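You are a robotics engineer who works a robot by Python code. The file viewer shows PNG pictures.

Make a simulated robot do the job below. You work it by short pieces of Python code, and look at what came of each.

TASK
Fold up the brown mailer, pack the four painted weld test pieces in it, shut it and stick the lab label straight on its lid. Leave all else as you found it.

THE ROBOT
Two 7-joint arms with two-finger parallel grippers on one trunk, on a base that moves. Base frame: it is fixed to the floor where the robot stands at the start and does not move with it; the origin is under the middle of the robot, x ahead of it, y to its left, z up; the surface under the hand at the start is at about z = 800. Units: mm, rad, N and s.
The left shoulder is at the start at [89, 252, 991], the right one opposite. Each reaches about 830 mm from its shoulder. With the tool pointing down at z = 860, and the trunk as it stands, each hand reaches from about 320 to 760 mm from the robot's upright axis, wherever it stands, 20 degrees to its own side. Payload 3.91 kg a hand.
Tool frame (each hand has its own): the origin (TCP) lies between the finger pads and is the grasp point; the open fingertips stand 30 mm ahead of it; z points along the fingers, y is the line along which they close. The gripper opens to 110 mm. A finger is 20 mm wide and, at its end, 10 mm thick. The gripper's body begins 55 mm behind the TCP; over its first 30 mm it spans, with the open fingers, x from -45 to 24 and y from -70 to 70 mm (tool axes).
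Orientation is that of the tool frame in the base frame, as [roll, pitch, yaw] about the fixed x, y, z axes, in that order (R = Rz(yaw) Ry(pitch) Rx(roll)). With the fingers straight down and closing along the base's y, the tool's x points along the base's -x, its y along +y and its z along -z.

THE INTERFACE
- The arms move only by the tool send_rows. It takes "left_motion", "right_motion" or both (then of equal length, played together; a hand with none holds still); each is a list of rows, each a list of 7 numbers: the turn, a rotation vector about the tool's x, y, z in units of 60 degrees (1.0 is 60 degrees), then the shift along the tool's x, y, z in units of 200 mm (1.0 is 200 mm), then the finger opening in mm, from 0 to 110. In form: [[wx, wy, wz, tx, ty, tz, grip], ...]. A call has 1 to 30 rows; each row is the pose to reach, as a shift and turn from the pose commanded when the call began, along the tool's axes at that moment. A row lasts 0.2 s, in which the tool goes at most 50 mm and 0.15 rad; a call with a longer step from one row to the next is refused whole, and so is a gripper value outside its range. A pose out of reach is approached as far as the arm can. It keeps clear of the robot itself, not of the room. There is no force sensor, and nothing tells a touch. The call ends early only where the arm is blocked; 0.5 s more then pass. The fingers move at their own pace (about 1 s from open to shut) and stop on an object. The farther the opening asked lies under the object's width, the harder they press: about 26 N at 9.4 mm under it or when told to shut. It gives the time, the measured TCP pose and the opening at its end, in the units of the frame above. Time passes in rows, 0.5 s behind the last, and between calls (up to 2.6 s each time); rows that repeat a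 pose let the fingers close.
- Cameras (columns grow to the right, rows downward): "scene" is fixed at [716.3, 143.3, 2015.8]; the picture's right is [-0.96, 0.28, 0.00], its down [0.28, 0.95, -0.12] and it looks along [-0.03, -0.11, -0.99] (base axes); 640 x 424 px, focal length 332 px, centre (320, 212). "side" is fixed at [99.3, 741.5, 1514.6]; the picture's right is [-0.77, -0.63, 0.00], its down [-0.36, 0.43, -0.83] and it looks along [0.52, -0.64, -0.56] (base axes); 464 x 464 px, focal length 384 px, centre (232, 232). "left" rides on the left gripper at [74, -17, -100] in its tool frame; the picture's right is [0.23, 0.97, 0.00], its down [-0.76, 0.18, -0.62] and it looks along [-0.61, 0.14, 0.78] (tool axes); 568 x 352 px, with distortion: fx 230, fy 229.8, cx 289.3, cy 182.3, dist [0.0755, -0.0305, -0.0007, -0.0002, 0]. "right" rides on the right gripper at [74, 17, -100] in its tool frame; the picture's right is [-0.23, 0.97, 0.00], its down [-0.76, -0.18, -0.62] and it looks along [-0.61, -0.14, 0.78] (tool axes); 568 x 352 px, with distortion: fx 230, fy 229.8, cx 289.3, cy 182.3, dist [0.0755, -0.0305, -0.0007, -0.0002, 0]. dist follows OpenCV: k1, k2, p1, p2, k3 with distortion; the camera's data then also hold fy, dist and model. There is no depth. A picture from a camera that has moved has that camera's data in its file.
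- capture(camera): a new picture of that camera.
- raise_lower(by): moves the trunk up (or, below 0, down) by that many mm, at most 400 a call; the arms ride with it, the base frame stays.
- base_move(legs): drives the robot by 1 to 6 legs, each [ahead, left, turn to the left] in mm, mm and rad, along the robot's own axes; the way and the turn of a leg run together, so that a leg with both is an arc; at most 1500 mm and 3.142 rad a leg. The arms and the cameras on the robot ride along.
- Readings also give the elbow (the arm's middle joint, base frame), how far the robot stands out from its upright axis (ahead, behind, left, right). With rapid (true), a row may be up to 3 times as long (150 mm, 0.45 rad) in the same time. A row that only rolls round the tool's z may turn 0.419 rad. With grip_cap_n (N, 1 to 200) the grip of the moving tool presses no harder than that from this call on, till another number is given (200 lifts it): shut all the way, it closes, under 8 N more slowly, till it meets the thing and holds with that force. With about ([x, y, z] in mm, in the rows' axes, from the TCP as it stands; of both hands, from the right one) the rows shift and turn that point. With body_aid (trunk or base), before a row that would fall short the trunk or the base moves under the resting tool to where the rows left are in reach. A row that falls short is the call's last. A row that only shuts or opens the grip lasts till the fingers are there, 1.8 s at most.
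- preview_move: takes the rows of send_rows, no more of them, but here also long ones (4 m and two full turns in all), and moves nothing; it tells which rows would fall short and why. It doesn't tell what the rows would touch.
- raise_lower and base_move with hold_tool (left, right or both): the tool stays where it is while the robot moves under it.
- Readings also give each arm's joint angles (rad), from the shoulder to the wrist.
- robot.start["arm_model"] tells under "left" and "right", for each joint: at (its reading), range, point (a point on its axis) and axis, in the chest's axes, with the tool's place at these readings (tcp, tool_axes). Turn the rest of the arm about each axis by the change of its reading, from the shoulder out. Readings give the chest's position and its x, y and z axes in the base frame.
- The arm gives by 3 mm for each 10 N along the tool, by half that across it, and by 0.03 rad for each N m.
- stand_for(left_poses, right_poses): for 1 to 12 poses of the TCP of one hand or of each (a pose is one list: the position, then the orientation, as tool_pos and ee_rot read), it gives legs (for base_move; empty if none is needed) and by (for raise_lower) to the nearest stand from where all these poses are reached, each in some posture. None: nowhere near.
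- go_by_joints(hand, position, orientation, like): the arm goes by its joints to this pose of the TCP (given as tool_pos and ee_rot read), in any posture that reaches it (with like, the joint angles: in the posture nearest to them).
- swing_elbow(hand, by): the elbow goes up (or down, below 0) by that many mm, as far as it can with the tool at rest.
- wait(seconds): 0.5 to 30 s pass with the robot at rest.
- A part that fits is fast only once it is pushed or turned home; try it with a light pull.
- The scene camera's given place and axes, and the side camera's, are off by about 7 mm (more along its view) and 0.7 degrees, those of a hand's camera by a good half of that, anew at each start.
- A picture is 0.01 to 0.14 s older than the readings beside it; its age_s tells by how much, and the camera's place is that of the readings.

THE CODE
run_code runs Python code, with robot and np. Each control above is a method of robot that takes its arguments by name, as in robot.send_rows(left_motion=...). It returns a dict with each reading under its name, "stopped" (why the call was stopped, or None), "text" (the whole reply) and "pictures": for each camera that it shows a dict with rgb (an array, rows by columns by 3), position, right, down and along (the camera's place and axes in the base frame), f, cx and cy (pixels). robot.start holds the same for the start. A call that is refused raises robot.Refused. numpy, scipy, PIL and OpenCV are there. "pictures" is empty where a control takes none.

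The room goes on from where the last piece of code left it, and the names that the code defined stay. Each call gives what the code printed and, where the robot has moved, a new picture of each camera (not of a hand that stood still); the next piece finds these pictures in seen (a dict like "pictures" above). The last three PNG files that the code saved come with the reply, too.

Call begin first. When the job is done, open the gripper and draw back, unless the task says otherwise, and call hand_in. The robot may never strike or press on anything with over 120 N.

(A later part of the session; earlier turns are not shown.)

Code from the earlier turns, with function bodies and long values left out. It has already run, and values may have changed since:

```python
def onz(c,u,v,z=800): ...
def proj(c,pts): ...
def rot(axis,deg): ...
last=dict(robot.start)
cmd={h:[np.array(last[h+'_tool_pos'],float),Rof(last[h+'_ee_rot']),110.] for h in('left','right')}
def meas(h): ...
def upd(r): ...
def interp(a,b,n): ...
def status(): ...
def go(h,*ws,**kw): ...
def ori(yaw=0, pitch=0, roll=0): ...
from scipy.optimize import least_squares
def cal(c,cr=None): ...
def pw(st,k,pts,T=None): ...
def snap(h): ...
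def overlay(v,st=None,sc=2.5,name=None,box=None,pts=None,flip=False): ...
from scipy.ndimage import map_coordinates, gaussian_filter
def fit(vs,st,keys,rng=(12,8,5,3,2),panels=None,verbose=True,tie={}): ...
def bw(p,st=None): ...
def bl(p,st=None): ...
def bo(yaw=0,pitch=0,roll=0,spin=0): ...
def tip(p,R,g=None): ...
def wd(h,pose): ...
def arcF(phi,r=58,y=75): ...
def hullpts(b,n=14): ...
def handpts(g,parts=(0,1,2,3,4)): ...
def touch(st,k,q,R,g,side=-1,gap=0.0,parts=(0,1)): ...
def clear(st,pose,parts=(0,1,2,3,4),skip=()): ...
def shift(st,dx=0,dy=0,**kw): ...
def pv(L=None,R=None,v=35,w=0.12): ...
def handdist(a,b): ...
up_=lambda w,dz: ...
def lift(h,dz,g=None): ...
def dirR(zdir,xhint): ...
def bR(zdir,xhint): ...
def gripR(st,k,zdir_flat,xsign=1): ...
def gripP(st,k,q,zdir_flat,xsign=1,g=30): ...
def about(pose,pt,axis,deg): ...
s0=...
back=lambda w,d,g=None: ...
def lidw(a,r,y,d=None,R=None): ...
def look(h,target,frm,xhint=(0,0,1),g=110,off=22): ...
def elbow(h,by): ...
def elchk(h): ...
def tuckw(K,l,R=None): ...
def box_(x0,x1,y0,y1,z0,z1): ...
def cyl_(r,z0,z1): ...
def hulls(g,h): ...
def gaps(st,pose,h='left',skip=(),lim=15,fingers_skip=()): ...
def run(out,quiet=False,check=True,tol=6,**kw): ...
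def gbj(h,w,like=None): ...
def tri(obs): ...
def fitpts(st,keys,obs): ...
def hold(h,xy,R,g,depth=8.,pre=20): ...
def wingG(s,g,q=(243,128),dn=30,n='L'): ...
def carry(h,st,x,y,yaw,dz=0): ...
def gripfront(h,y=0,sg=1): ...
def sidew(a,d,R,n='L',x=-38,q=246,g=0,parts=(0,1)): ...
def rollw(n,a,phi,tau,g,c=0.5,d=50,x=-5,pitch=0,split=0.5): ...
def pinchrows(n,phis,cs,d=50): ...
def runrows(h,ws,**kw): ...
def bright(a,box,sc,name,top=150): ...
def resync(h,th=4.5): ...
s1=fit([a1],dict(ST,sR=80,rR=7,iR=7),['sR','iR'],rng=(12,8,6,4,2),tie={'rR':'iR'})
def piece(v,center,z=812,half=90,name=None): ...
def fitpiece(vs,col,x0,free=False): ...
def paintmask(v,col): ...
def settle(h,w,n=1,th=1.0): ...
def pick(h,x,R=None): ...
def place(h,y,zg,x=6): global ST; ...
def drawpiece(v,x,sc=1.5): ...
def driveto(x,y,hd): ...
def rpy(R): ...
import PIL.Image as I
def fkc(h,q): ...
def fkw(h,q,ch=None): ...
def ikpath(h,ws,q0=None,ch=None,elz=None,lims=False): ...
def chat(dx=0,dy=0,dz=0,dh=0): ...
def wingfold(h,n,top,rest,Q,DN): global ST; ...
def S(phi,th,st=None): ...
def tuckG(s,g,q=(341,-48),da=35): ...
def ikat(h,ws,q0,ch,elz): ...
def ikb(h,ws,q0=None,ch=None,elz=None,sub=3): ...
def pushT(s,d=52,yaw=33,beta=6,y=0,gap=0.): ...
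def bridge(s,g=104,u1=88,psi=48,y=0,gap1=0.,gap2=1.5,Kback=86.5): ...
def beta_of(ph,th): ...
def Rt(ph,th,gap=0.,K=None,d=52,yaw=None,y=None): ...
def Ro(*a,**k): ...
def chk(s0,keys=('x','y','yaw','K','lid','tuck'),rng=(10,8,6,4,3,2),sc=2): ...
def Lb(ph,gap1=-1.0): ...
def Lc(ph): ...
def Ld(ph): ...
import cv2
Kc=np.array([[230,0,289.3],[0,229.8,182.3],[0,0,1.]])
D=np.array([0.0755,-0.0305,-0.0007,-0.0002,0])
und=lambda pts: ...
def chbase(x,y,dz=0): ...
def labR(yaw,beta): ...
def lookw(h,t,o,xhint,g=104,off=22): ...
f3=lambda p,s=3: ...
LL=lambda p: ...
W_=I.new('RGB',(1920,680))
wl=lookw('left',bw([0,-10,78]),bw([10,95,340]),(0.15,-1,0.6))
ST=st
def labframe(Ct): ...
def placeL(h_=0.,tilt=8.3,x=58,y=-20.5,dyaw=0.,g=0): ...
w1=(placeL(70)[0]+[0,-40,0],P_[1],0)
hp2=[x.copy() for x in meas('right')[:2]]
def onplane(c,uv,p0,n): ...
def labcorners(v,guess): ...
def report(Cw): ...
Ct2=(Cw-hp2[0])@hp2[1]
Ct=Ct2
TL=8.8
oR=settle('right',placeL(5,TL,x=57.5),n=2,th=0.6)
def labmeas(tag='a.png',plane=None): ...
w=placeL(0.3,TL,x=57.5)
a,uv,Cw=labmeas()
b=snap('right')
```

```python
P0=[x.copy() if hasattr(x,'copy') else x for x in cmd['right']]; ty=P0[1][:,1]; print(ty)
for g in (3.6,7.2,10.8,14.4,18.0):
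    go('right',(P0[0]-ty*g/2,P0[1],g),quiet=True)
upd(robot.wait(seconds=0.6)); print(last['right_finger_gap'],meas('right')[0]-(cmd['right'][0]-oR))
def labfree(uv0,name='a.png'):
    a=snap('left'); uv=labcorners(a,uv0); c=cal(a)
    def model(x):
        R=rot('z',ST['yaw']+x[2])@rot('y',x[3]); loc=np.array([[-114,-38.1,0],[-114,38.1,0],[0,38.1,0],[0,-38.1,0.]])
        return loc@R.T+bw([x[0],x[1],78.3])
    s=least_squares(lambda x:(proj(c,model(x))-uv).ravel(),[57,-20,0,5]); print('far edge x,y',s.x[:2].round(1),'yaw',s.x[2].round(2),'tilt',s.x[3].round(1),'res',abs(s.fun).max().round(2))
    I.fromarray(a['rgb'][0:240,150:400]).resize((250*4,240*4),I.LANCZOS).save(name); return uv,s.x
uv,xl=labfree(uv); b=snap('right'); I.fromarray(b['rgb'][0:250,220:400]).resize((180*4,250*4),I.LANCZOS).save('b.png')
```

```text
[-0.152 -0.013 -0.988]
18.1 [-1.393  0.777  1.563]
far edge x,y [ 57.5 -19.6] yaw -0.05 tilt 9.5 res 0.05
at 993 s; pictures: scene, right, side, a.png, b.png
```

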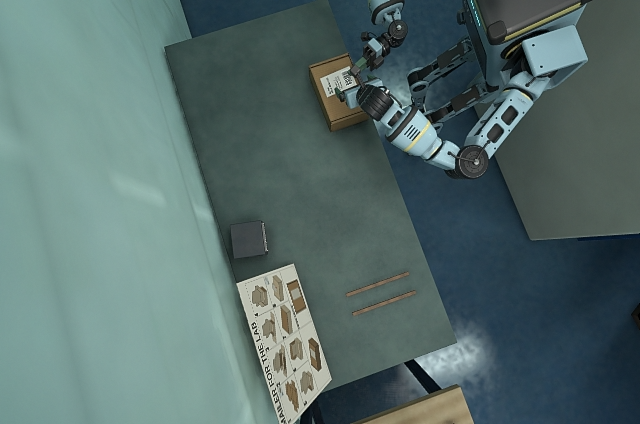

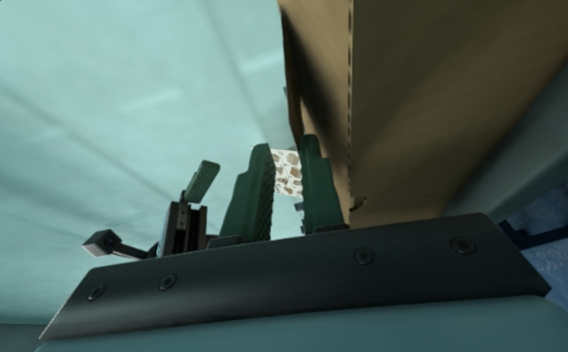

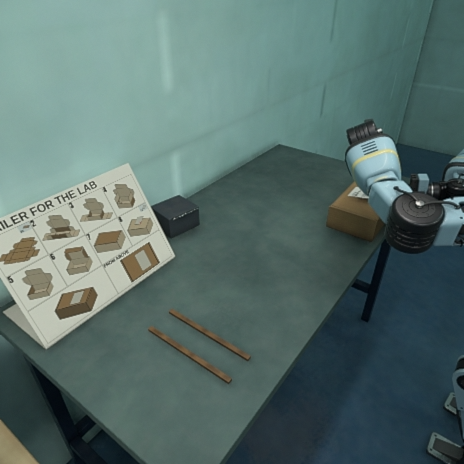

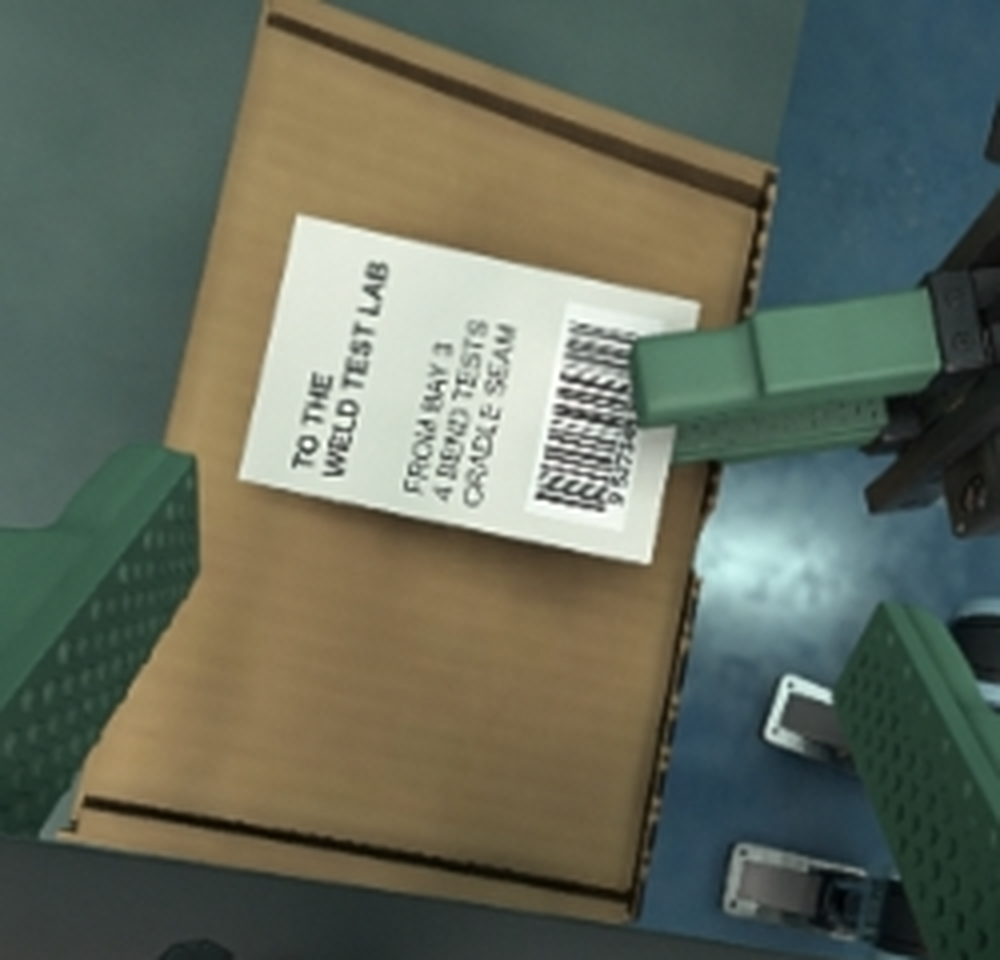

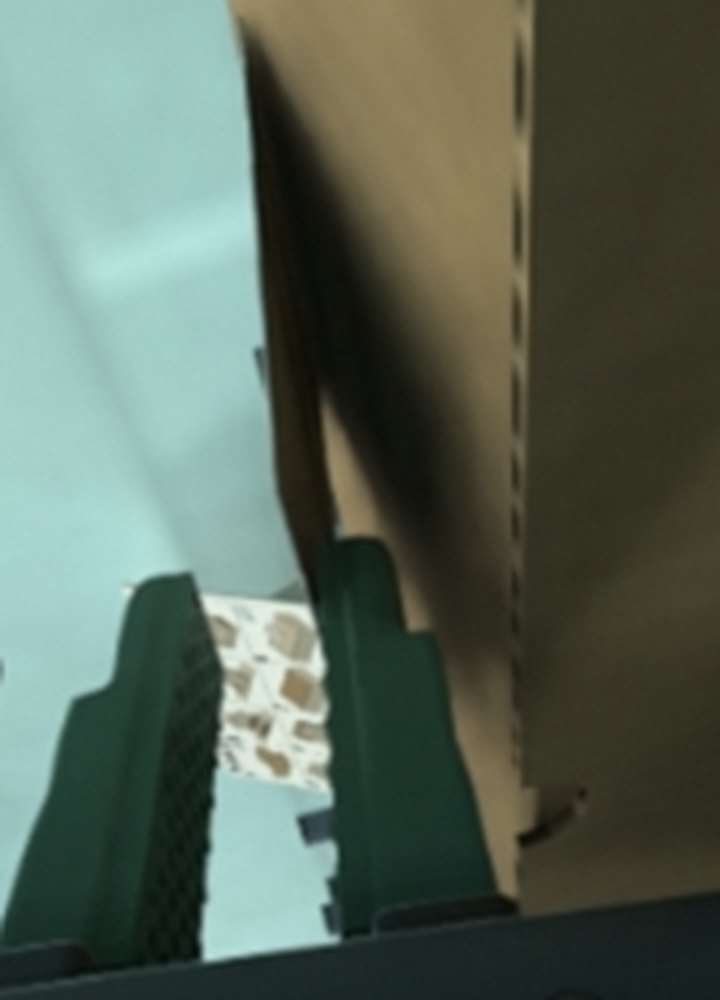

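```python
P1=[x.copy() if hasattr(x,'copy') else x for x in cmd['right']]; M1=(meas('right')[0].copy(),meas('right')[1].copy(),18.)
Rb=rot('z',ST['yaw']); axy=Rb[:,1]; edge=bw([57.5-114*np.cos(np.radians(9.5)),-20,78.3+114*np.sin(np.radians(9.5))])
def tipover(rho,dx=0.,dz=0.):
    w=about(M1,edge,axy,rho); low=(handpts(18,(0,1))@w[1].T+w[0])[:,2].min(); up=max(0,801.5+78.6+3.0-low)
    t=np.degrees(np.arcsin((114*np.sin(np.radians(9.5))+up)/114)); sx=114*(np.cos(np.radians(9.5))-np.cos(np.radians(t)))
    w=about(P1,edge,axy,rho); return (w[0]+Rb@[sx+dx,0,up+dz],w[1],18.)
for r_ in (0,10,20,26): print(r_,bl(tipover(r_)[0]).round(1),gaps(ST,tipover(r_),'right',lim=10),handdist(cmd['left'],tipover(r_)),wd('right',tipover(r_)))
pv(R=[tipover(13),tipover(26),tipover(26,-30),tipover(26,-50,30)])
```

```text
0 [-68.6 -30.5 108.1] {'F': 4.9, 'lid': 3.5, 'tuck': 3.5} 74.1 375.1833463632973
10 [-66.5 -30.5 110.3] {'F': 8.2, 'lid': 2.4, 'tuck': 6.3} 62.7 367.5988943493728
20 [-63.9 -30.5 112.7] {'lid': 1.5, 'tuck': 8.9} 56.0 368.24297017062395
26 [-62.1 -30.5 114.5] {'lid': 1.9} 54.9 372.60279145540926
7 every row is in reach
at 993 s; pictures: scene, side
```

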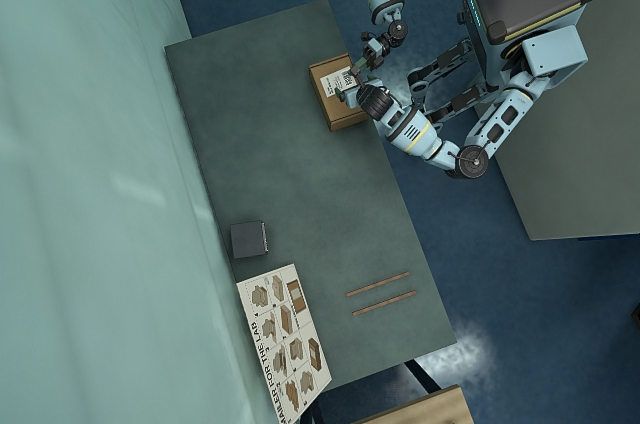

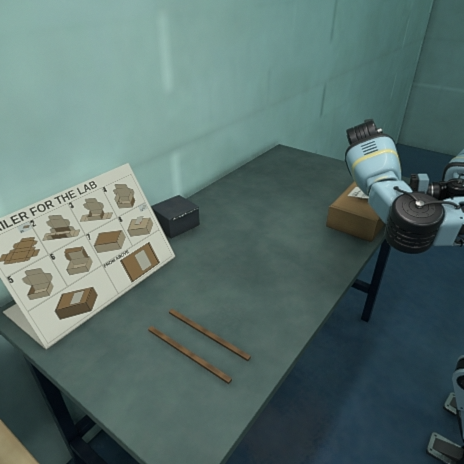

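```python
go('right',(P1[0]+Rb@[-5,0,0],P1[1],18),v=2,quiet=True); upd(robot.wait(seconds=0.6)); print((meas('right')[0]-M1[0])@Rb)
uv,xl=labfree(uv)
```

```text
[-4.219 -0.03  -1.5  ]
far edge x,y [ 56.1 -19.7] yaw -0.22 tilt 9.4 res 0.09
at 995 s; pictures: scene, right, side, a.png
```

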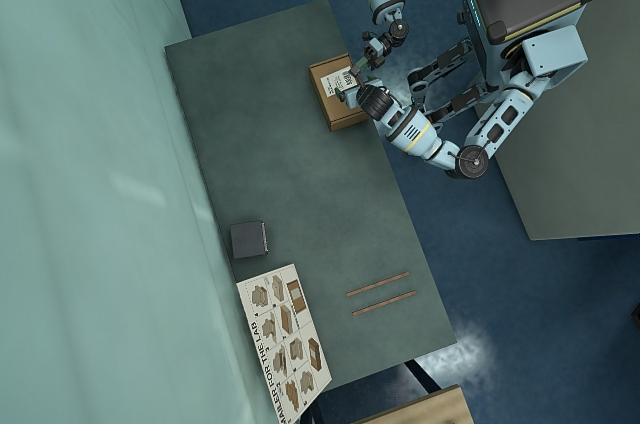

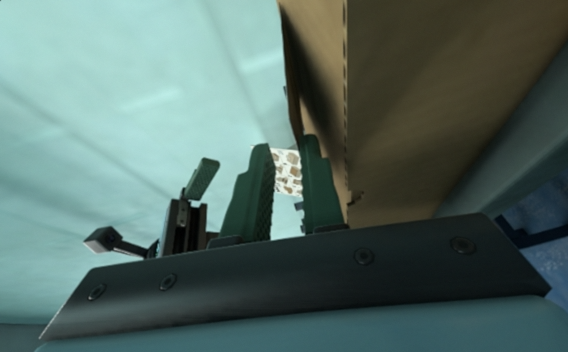

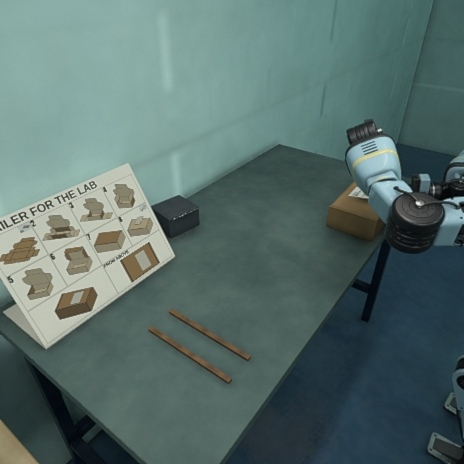

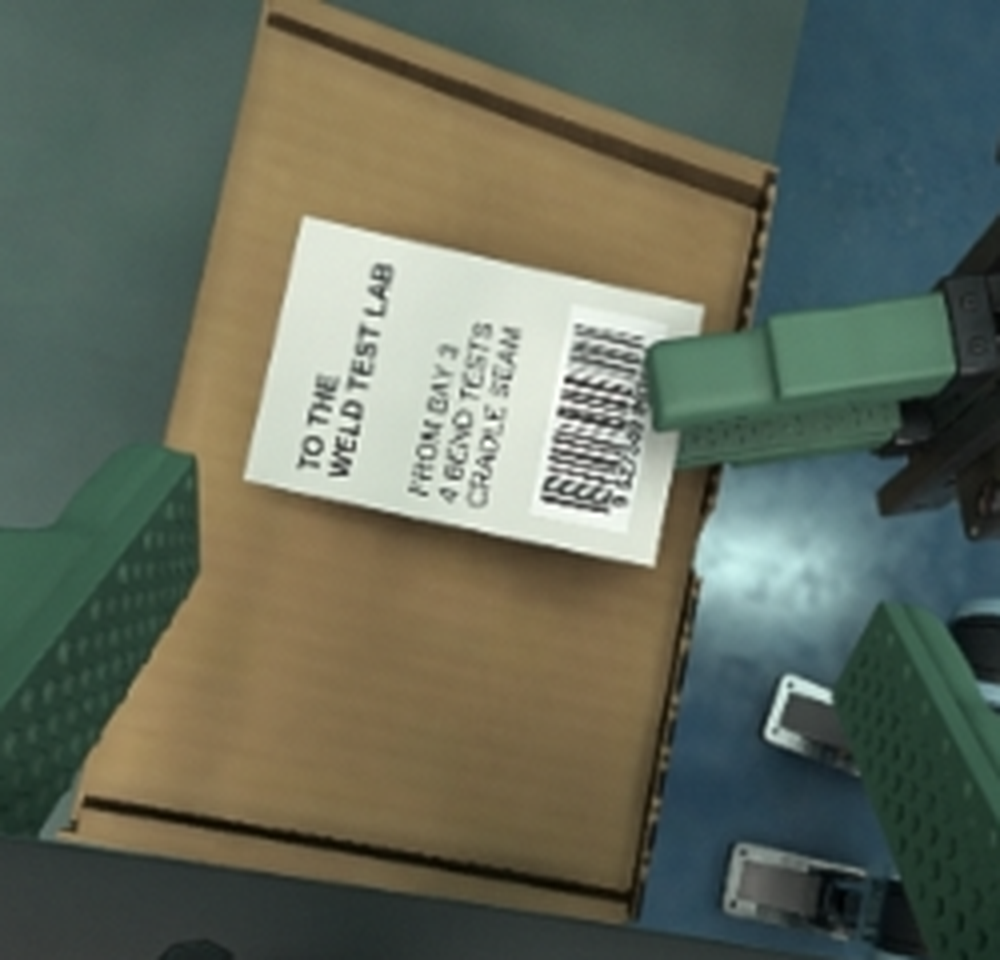

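```python
P1=[x.copy() if hasattr(x,'copy') else x for x in cmd['right']]; M1=(meas('right')[0].copy(),meas('right')[1].copy(),18.)
edge=bw([56.1-114*np.cos(np.radians(9.4)),-20,78.3+114*np.sin(np.radians(9.4))])
go('right',*[tipover(r_,dx=r_/24*2.0) for r_ in np.linspace(2,24,12)],v=3,w=0.04,quiet=True); upd(robot.wait(seconds=0.6)); status()
uv,xl=labfree(uv); print(gaps(ST,(*meas('right')[:2],18),'right',lim=10))
```

```text
left: p=[ 442.2 -317.1 1019.3] err=[-0.098  0.77   0.176] rerr=[-0.   0.1  0. ] gap=103.5 q=[1.88, 0.749, -1.236, 1.649, -1.218, 1.183, -0.606] el=[212.8, 21.5, 1090.2]
 right: p=[ 400.5 -429.5  917.6] err=[0.467 0.224 0.49 ] rerr=[-0.1 -0.1 -0.2] gap=18.1 q=[1.763, 0.48, -1.648, 2.11, 0.229, -1.189, 0.037] el=[251.0, -814.0, 1036.4]
Traceback (most recent call last):
  File "code189", line 4, in <module>
    uv,xl=labfree(uv); print(gaps(ST,(*meas('right')[:2],18),'right',lim=10))
          ~~~~~~~^^^^
  File "code186", line 6, in labfree
    a=snap('left'); uv=labcorners(a,uv0); c=cal(a)
                       ~~~~~~~~~~^^^^^^^
  File "code184", line 14, in labcorners
    P=np.array(P); U=cv2.undistortPoints(P[:,None],Kc,D)[:,0]; vx,vy,x0,y0=cv2.fitLine(U.astype('f4'),cv2.DIST_HUBER,0.001,1e-5,1e-5).ravel(); L_.append(np.cross([x0,y0,1],[x0+vx,y0+vy,1]))
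                     ~~~~~~~~~~~~~~~~~~~^^^^^^^^^^^^^^^^
cv2.error: OpenCV(4.12.0) /io/opencv/modules/core/src/matrix_expressions.cpp:24: error: (-5:Bad argument) Matrix operand is an empty matrix. in function 'checkOperandsExist'
at 998 s; pictures: scene, right, side
```

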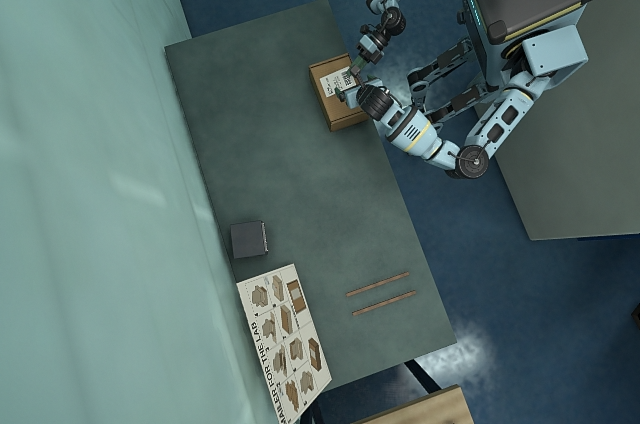

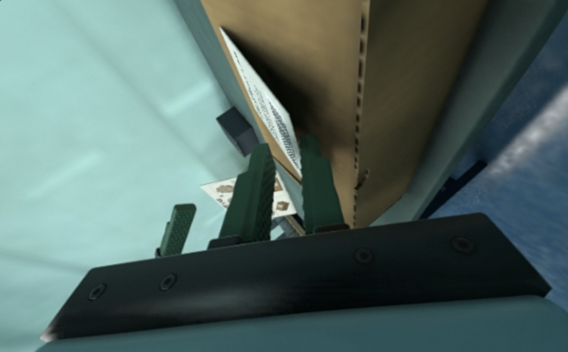

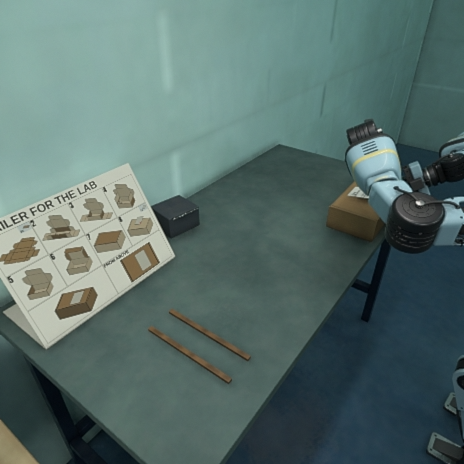

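```python
from scipy import ndimage as ndi
def labguess(v,uv0):
    rgb=v['rgb'].astype(int); m=ndi.binary_fill_holes((rgb[...,2]>150)&(rgb[...,0]>165)&(abs(rgb[...,0]-rgb[...,2])<35))
    lab,n=ndi.label(m); c=np.mean(uv0,0); c=c*0.5+0.25*(np.array(uv0[2])+uv0[3]); P=np.argwhere(lab==lab[int(c[1]),int(c[0])])[:,::-1]; c=np.mean(uv0,0)
    return np.array([P[np.argmax(P@((q-c)/np.linalg.norm(q-c)))] for q in np.array(uv0)],float)
a=snap('left'); g=labguess(a,uv); print(g,uv.round(1)); I.fromarray(a['rgb'][0:240,150:400]).resize((250*4,240*4),I.LANCZOS).save('a.png')
uv,xl=labfree(g)
```

```text
[[322.  75.]
 [310. 139.]
 [208. 118.]
 [222.  54.]] [[325.7  75.9]
 [312.9 141.4]
 [210.2 119.5]
 [225.2  53.4]]
far edge x,y [ 59.4 -19.5] yaw 0.05 tilt 9.5 res 0.28
at 998 s; pictures: a.png
```

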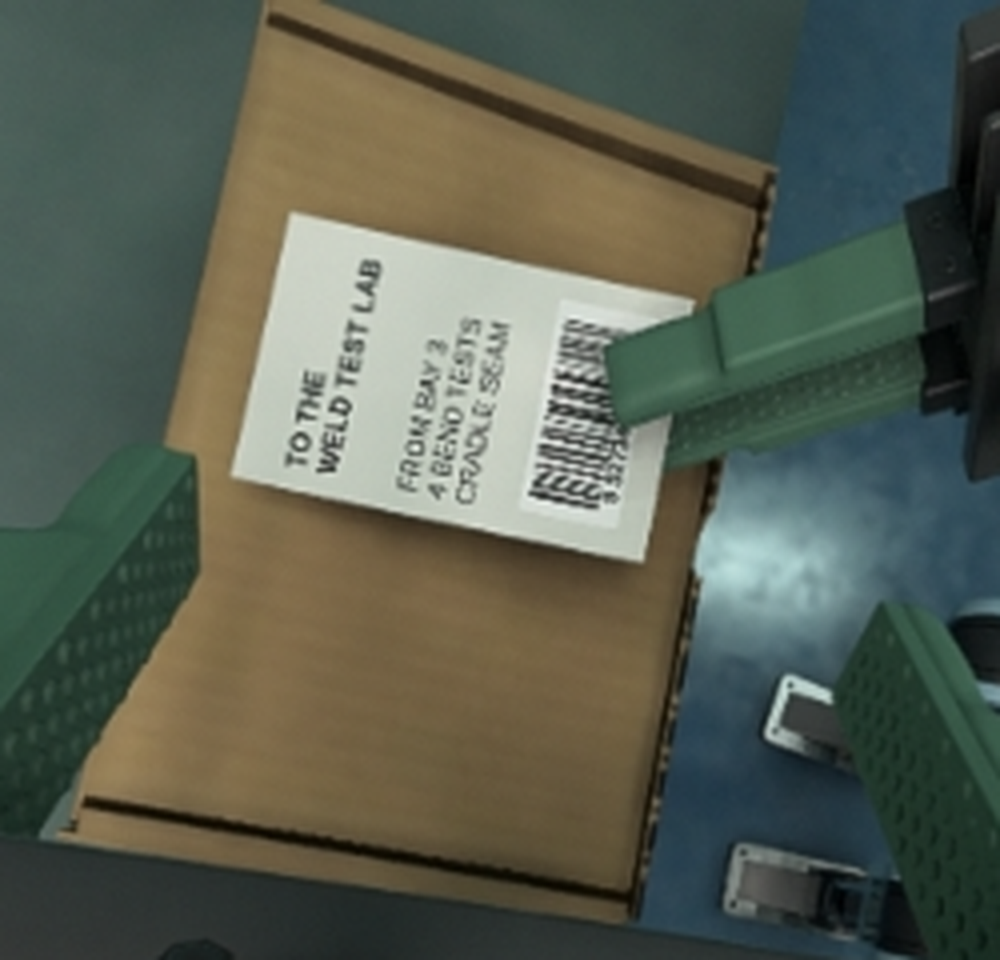

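```python
P2=[x.copy() if hasattr(x,'copy') else x for x in cmd['right']]
go('right',(P2[0]+Rb@[-7,0,0],P2[1],18),v=2,quiet=True); upd(robot.wait(seconds=0.5))
uv,xl=labfree(labguess(snap('left'),uv),'b.png')
if xl[0]>55:
    go('right',(P2[0]+Rb@[-22,0,0],P2[1],18),v=2,quiet=True); upd(robot.wait(seconds=0.8))
    uv,xl=labfree(labguess(snap('left'),uv))
```

```text
far edge x,y [ 59.4 -19.6] yaw -0.19 tilt 7.9 res 0.14
far edge x,y [ 59.9 -19.6] yaw 0.25 tilt -2.0 res 0.06
at 1002 s; pictures: scene, right, side, b.png, a.png
```

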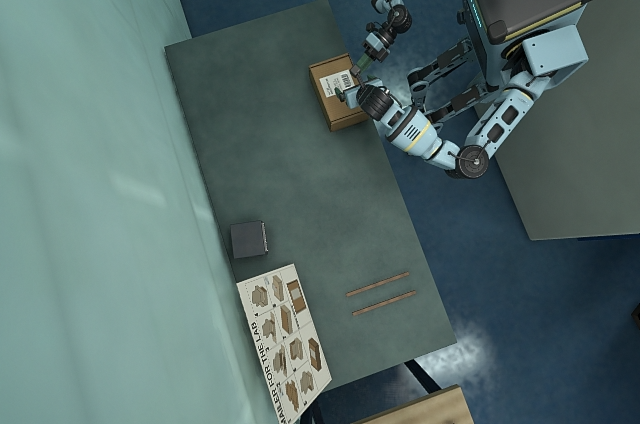

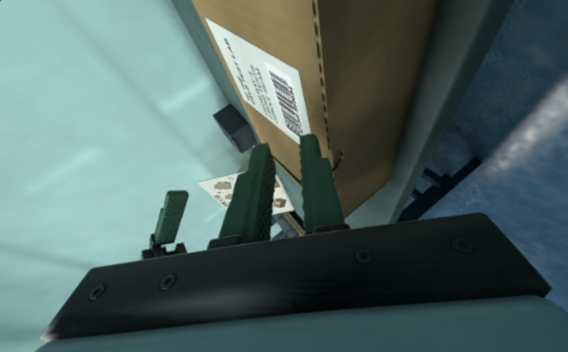

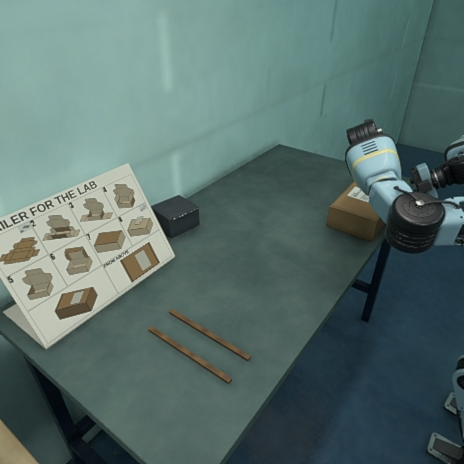

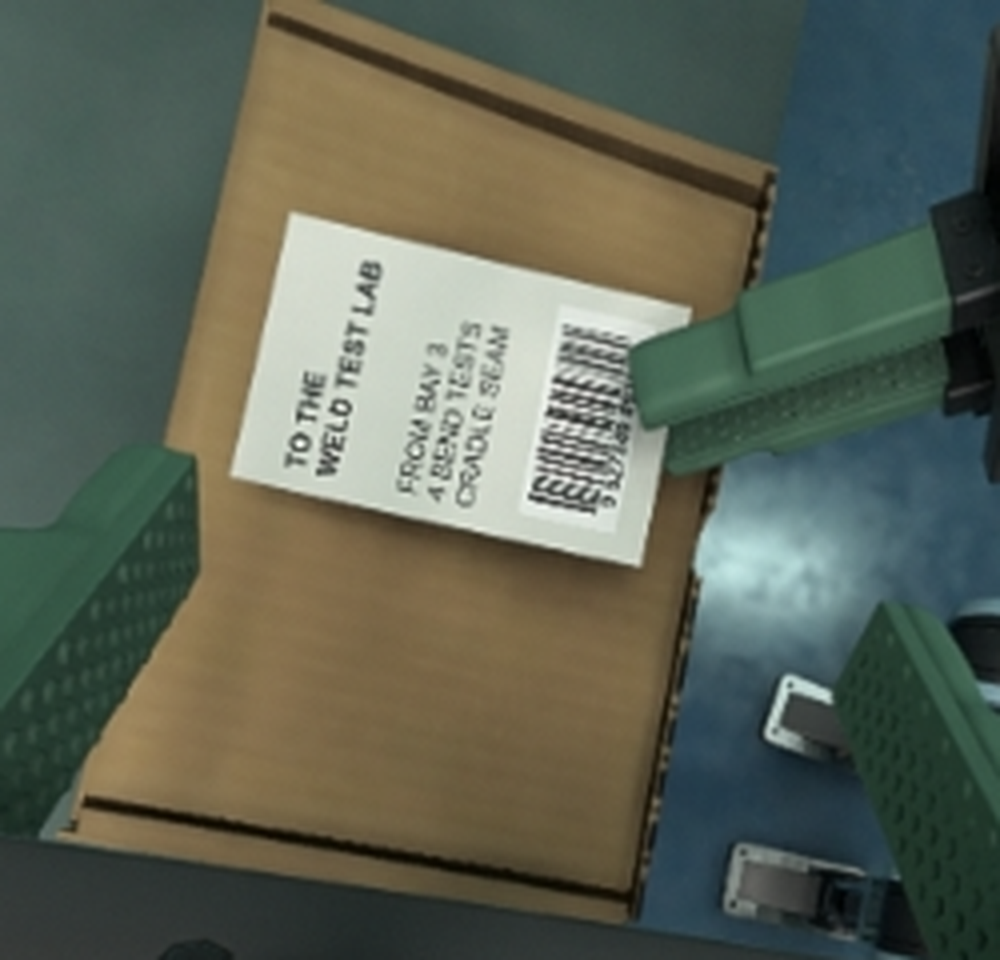

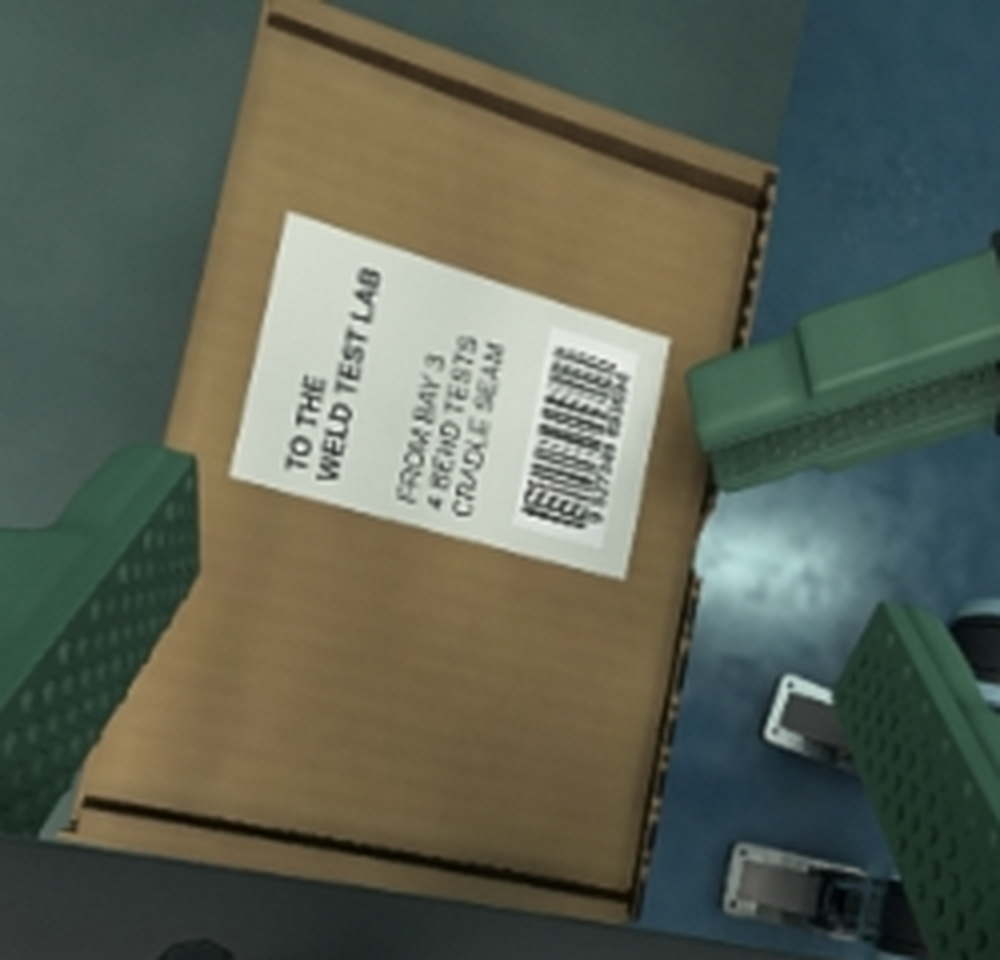

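```python
go('right',(cmd['right'][0]+Rb@[-15,-5,18],None,18),v=10,quiet=True)
go('right',([375,-560,985],labR(35,20),60),v=25,quiet=True)
a=snap('left'); b=snap('right'); st=fit([a,b],ST,['x','y','yaw','K','lid'],rng=(4,3,2)); print('phi',180-st['K']-st['lid'])
RP=bo(75,0,0); print(RP.round(2))
w=tip([3,-20,78+25],RP,0); print(wd('left',w),wd('left',tip([45,-45,78],RP,0)),handdist(w,cmd['right']))
pv(L=[w,tip([3,-20,73],RP,0),tip([45,-45,73],RP,0)])
```

```text
fit n 398 med 0.25 {'x': (np.float64(462.8), np.float64(0.2)), 'y': (np.float64(-392.9), np.float64(0.1)), 'yaw': (np.float64(5.0), np.float64(0.1)), 'K': (np.float64(91.1), np.float64(0.2)), 'lid': (np.float64(89.3), np.float64(0.2))}
phi -0.42677843463440013
[[-0.17 -0.98  0.  ]
 [-0.98  0.17  0.  ]
 [ 0.    0.   -1.  ]]
559.6524565119408 609.0817046242526 33.5
10 every row is in reach
at 1005 s; pictures: scene, right, side
```

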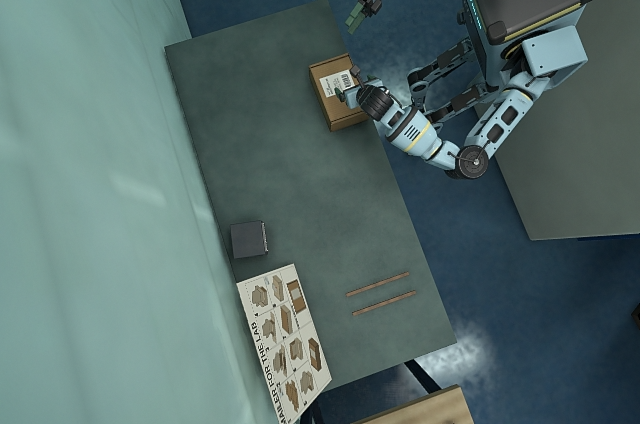

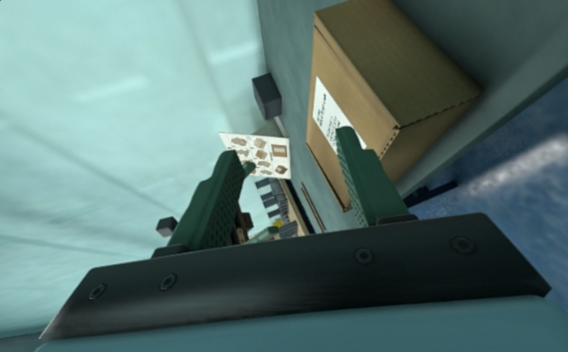

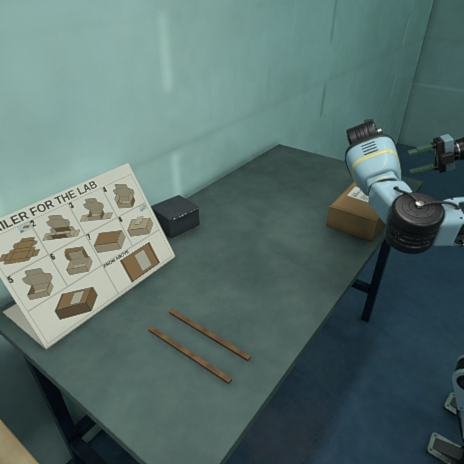

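```python
ST=st
go('right',([420,-720,1005],labR(10,20),60),v=25,quiet=True)
def press(x,y,depth,hold=1.0,n=1):
    w=tip([x,y,0],RP,0); zl=pw(ST,'lid',[154.5+76-x,y,-1.5])[2]; w[0][2]=zl+30
    go('left',up_(w,14),v=15,quiet=True); o=settle('left',up_(w,5),n=n)
    go('left',(w[0]+o+[0,0,-depth],RP,0),v=2.5,quiet=True,tol=depth+5); upd(robot.wait(seconds=hold))
    m=meas('left')[0]; print((x,y),'tip below lid top',round(w[0][2]-m[2],1),'spring',round(m[2]-(w[0][2]-depth),1),'side',(m-w[0])[:2].round(1))
    go('left',(w[0]+o+[0,0,3],RP,0),v=3,quiet=True,tol=10); go('left',up_(w,14),v=10,quiet=True)
go('left',tip([3,-10,78+60],RP,0),v=25,quiet=True); resync('left')
press(3,-19.6,6.0,hold=2)
a=snap('left'); st=fit([a],ST,['x','y','yaw','K','lid'],rng=(4,3,2)); overlay(a,st,2,'a.png')
```

```text
(3, -19.6) tip below lid top 0.6 spring 5.4 side [-0.9 -1.1]
fit n 61 med 0.18 {'x': (np.float64(462.9), np.float64(0.2)), 'y': (np.float64(-394.3), np.float64(0.8)), 'yaw': (np.float64(4.6), np.float64(0.1)), 'K': (np.float64(90.5), np.float64(0.2)), 'lid': (np.float64(88.3), np.float64(0.2))}
at 1018 s; pictures: scene, right, left, side, a.png
```

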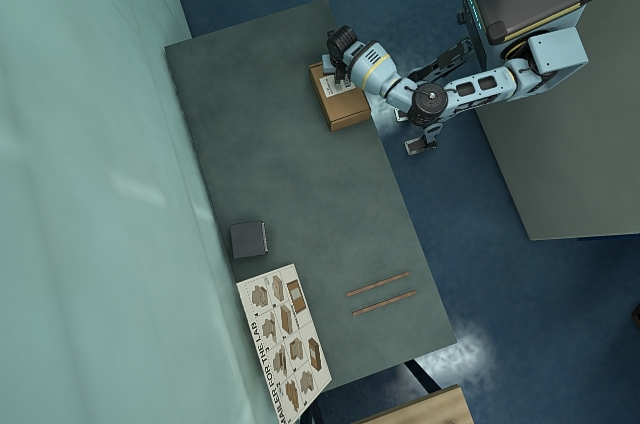

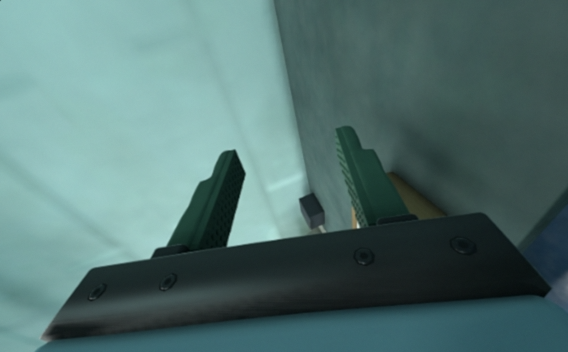

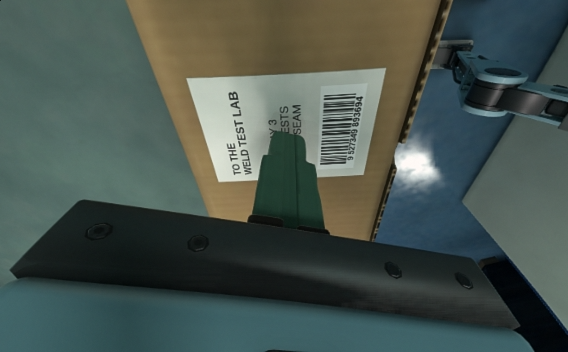

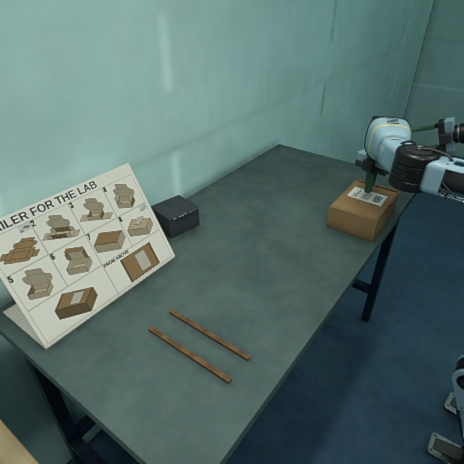

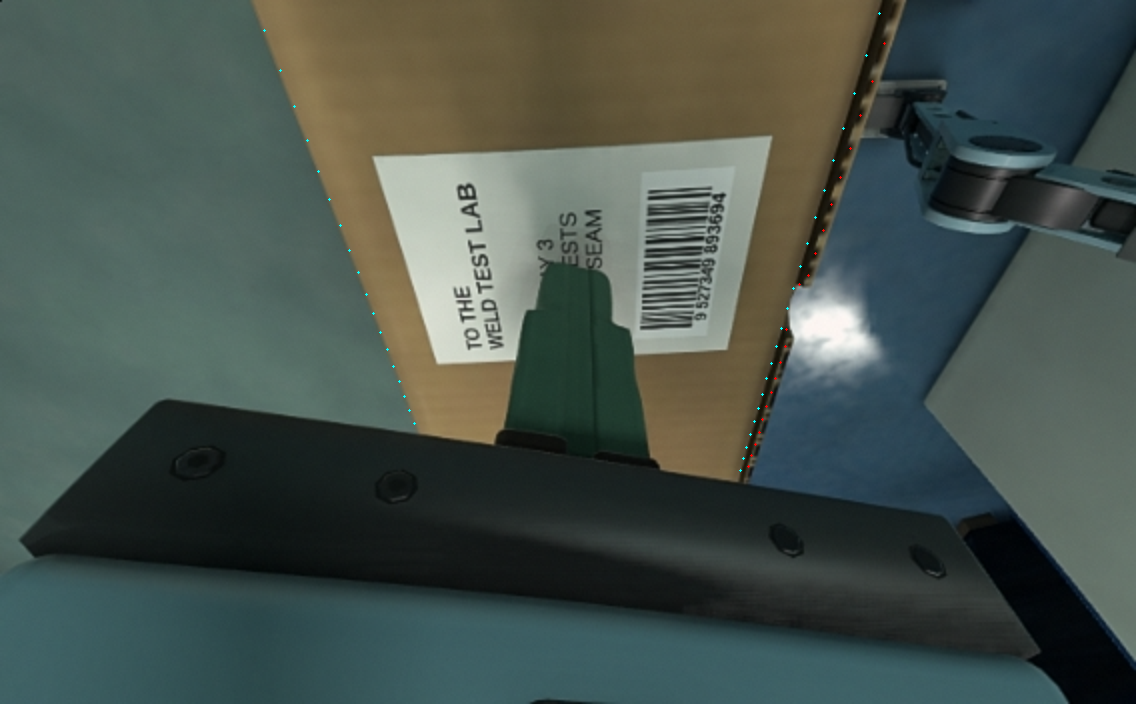

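```python
for x,y in ((44,-19.6),(44,3),(44,-42),(3,-42),(-38,-42),(-38,-19.6),(-38,3),(3,3)):
    press(x,y,5.0,hold=1.0)
go('left',tip([3,-10,78+60],RP,0),v=25,quiet=True); go('left',wl,v=25,quiet=True); upd(robot.wait(seconds=0.6))
a=snap('left'); st=fit([a],ST,['x','y','yaw','K','lid'],rng=(4,3,2)); ST=st; print('phi',180-st['K']-st['lid'])
uv,xl=labfree(labguess(a,uv))
```

```text
(44, -19.6) tip below lid top 0.9 spring 4.1 side [0.2 0.9]
(44, 3) tip below lid top -0.6 spring 5.6 side [ 0.6 -1.9]
(44, -42) tip below lid top 0.6 spring 4.4 side [0.4 0.8]
(3, -42) tip below lid top 1.0 spring 4.0 side [0.7 0.5]
(-38, -42) tip below lid top 1.1 spring 3.9 side [0.5 1.3]
(-38, -19.6) tip below lid top 1.7 spring 3.3 side [ 0.9 -0.5]
(-38, 3) tip below lid top 2.9 spring 2.1 side [1.6 0.1]
(3, 3) tip below lid top 0.9 spring 4.1 side [-0.1 -0.8]
fit n 176 med 0.16 {'x': (np.float64(461.9), np.float64(0.2)), 'y': (np.float64(-393.4), np.float64(0.2)), 'yaw': (np.float64(5.0), np.float64(0.1)), 'K': (np.float64(90.8), np.float64(0.2)), 'lid': (np.float64(87.7), np.float64(0.3))}
phi 1.5011778189852976
far edge x,y [ 58.9 -21.5] yaw 0.18 tilt -1.3 res 0.19
at 1070 s; pictures: scene, left, side, a.png
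```

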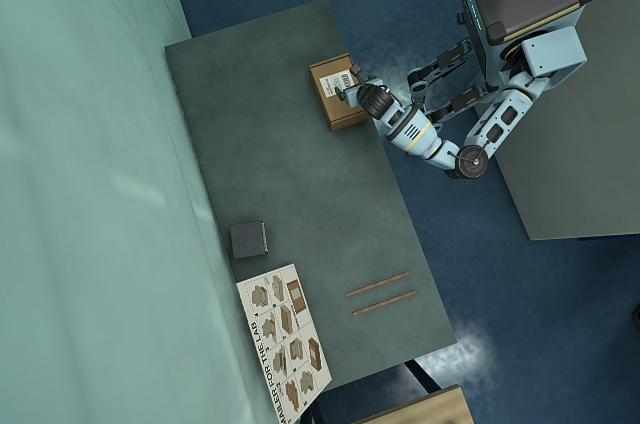

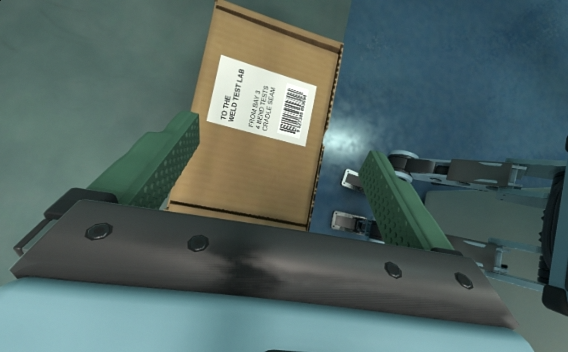

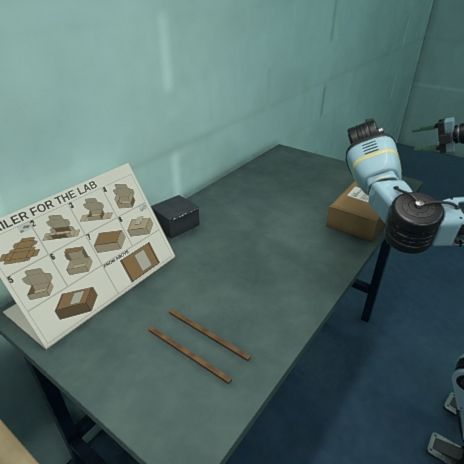

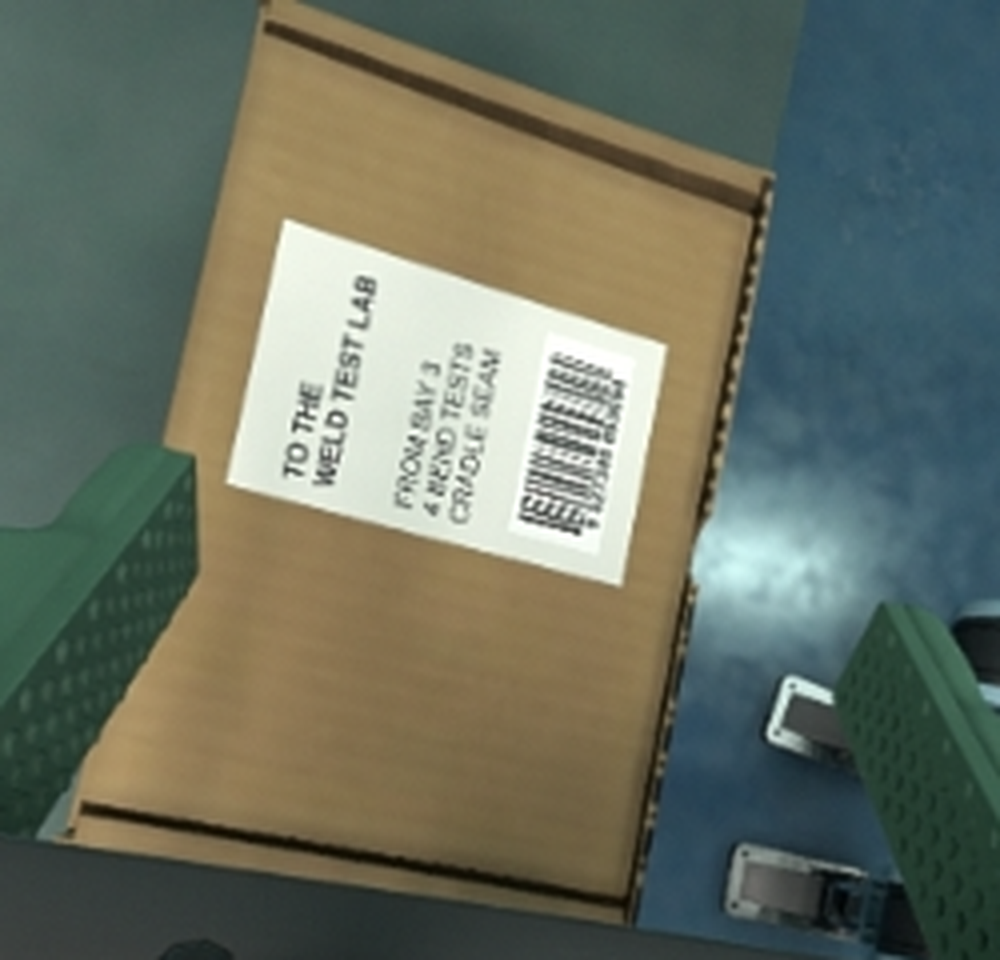

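```python
def labrel():
    a=snap('left'); st=fit([a],ST,['x','y','yaw'],rng=(6,4,3,2),verbose=False); u=labcorners(a,labguess(a,uv)); c=cal(a)
    o=np.array([st['x'],st['y'],0]); P=np.array([(onz(c,*p,879.5)-o)@rot('z',st['yaw']) for p in u])[:,:2]
    ex=(P[2]+P[3]-P[0]-P[1]); print('box',[round(float(st[k]),1) for k in('x','y','yaw')],'label centre',P.mean(0).round(2),'yaw',np.degrees(np.arctan2(ex[1],ex[0])).round(2)); return st
labrel()
go('left',tip([20,-10,78+60],RP,0),v=25,quiet=True)
w=tip([25,-30,0],RP,0); w[0][2]=801.5+78.3+30
go('left',up_(w,14),v=15,quiet=True); o=settle('left',up_(w,5)); go('left',(w[0]+o+[0,0,-2.0],RP,0),v=2,quiet=True)
m0=meas('left')[0].copy(); go('left',(cmd['left'][0]+Rb@[0,12,0],RP,0),v=2,quiet=True,tol=14); print('moved',(meas('left')[0]-m0)@Rb,'spring',meas('left')[0][2]-(w[0][2]-2))
go('left',up_(cmd['left'],14),v=4,quiet=True,tol=10)
go('left',tip([3,-10,78+60],RP,0),v=25,quiet=True); go('left',wl,v=25,quiet=True); upd(robot.wait(seconds=0.6))
st=labrel()
```

```text
box [461.8, -393.4, 5.0] label centre [  2.34 -21.17] yaw -0.43
moved [ 0.313 11.517 -1.   ] spring 0.6000000000000227
box [462.6, -391.0, 5.0] label centre [  2.04 -21.15] yaw -0.51
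at 1082 s; pictures: scene, side
```

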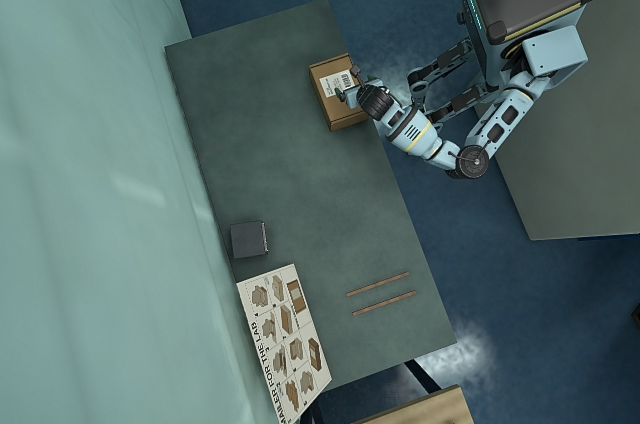

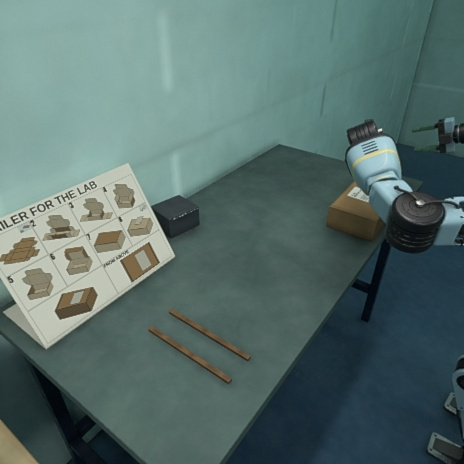

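```python
ST=st
go('left',([420,-150,1070],ori(40,10,-25),104),v=30,quiet=True)
w=(bw([-125,-75,100]),labR(35,8),100); print(gaps(ST,w,'right',lim=40),wd('right',w))
go('right',([350,-600,980],labR(25,14),100),w,v=25,quiet=True); upd(robot.wait(seconds=0.6))
b=snap('right'); st=fit([b],ST,['x','y','yaw','K','lid'],rng=(6,4,3,2)); print('phi',180-st['K']-st['lid'])
I.fromarray(b['rgb']).rotate(90,expand=True).resize((352*3,568*3),I.LANCZOS).crop((0,300,1056,1400)).save('a.png')
s0=robot.start['pictures']['scene']['rgb']; s1=robot.capture(camera='scene')['pictures']['scene']['rgb']
W_=I.new('RGB',(1800,1272))
for i,im in enumerate((s0,s1)): W_.paste(I.fromarray(im[:,160:460]).resize((900,1272),I.LANCZOS),(900*i,0))
W_.save('b.png')
```

```text
{'base': 35.1, 'F': 16.4, 'lid': 34.5, 'tuck': 17.2, 'table': 37.9} 322.53349200142253
Traceback (most recent call last):
  File "code196", line 4, in <module>
    go('right',([350,-600,980],labR(25,14),100),w,v=25,quiet=True); upd(robot.wait(seconds=0.6))
    ~~^^^^^^^^^^^^^^^^^^^^^^^^^^^^^^^^^^^^^^^^^^^^^^^^^^^^^^^^^^^^
  File "code3", line 53, in go
    def go(h,*ws,**kw): return mv(L=list(ws),**kw) if h=='left' else mv(R=list(ws),**kw)
                                                                     ~~^^^^^^^^^^^^^^^^^
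  File "code3", line 52, in mv
    def mv(L=None,R=None,v=35,w=0.12,quiet=False,**kw): return run(plan(L,R,v,w),quiet,**kw)
                                                               ~~~^^^^^^^^^^^^^^^^^^^^^^^^^^
  File "code59", line 9, in run
    raise Short(f'preview of {N} rows ({len(idx)} shown): '+pr['text'])
Short: preview of 12 rows (12 shown): right hand would fall short: row 6 (row 6: joint 4 at its end (1 is at the shoulder); short by 23.0 mm and 0.035 rad; another posture of the arm reaches the last pose; with body_aid the robot looks for a place from which the rows are in reach)
at 1085 s; pictures: scene, left, side
```

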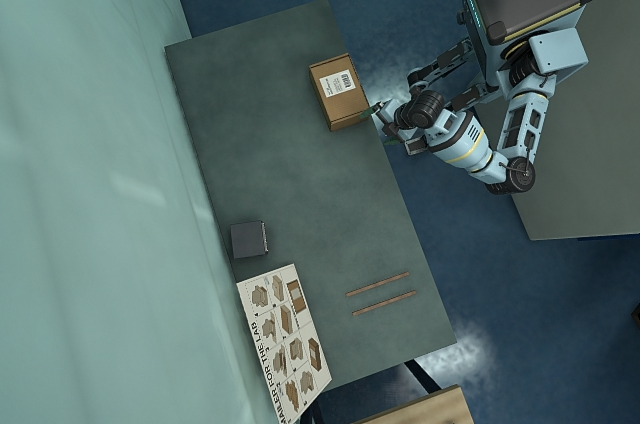

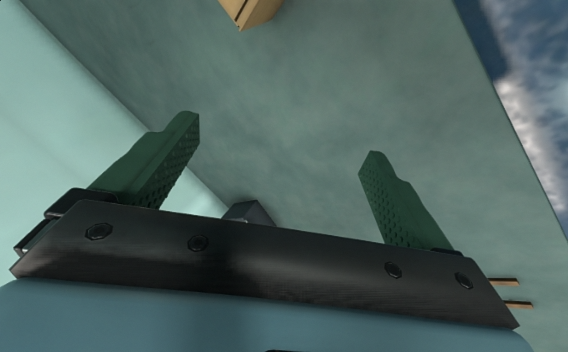

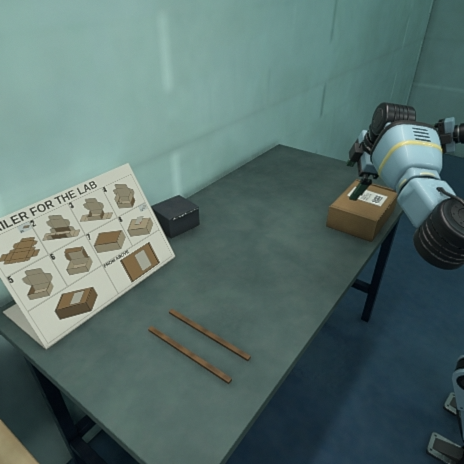

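```python
w=(bw([-110,-185,115]),labR(52,8),100); w0=(np.array([400,-650,975.]),labR(40,12),100)
print(gaps(ST,w,'right',lim=50),wd('right',w),wd('right',w0),[gaps(ST,x,'right',lim=30) for x in interp(w0,w,4)])
go('right',w0,w,v=25,quiet=True); upd(robot.wait(seconds=0.6))
b=snap('right'); st=fit([b],ST,['x','y','yaw','K','lid'],rng=(6,4,3,2)); print('phi',180-st['K']-st['lid'])
I.fromarray(b['rgb'][:260,200:480]).rotate(-90,expand=True).resize((260*5,280*5),I.LANCZOS).save('a.png')
s0=robot.start['pictures']['scene']['rgb']; s1=robot.capture(camera='scene')['pictures']['scene']['rgb']
W_=I.new('RGB',(1800,1272))
for i,im in enumerate((s0,s1)): W_.paste(I.fromarray(im[:,160:460]).resize((900,1272),I.LANCZOS),(900*i,0))
W_.save('b.png')
```

```text
{'F': 46.9, 'eFR': 47.3, 'sR': 42.6, 'rR': 45.0} 350.3149654130251 329.98419060001544 [{}, {}, {}, {}]
fit n 226 med 0.22 {'x': (np.float64(461.4), np.float64(0.2)), 'y': (np.float64(-394.1), np.float64(0.4)), 'yaw': (np.float64(4.8), np.float64(0.1)), 'K': (np.float64(91.9), np.float64(0.3)), 'lid': (np.float64(85.4), np.float64(0.4))}
phi 2.7607284397780916
at 1088 s; pictures: scene, right, side, a.png, b.png
```

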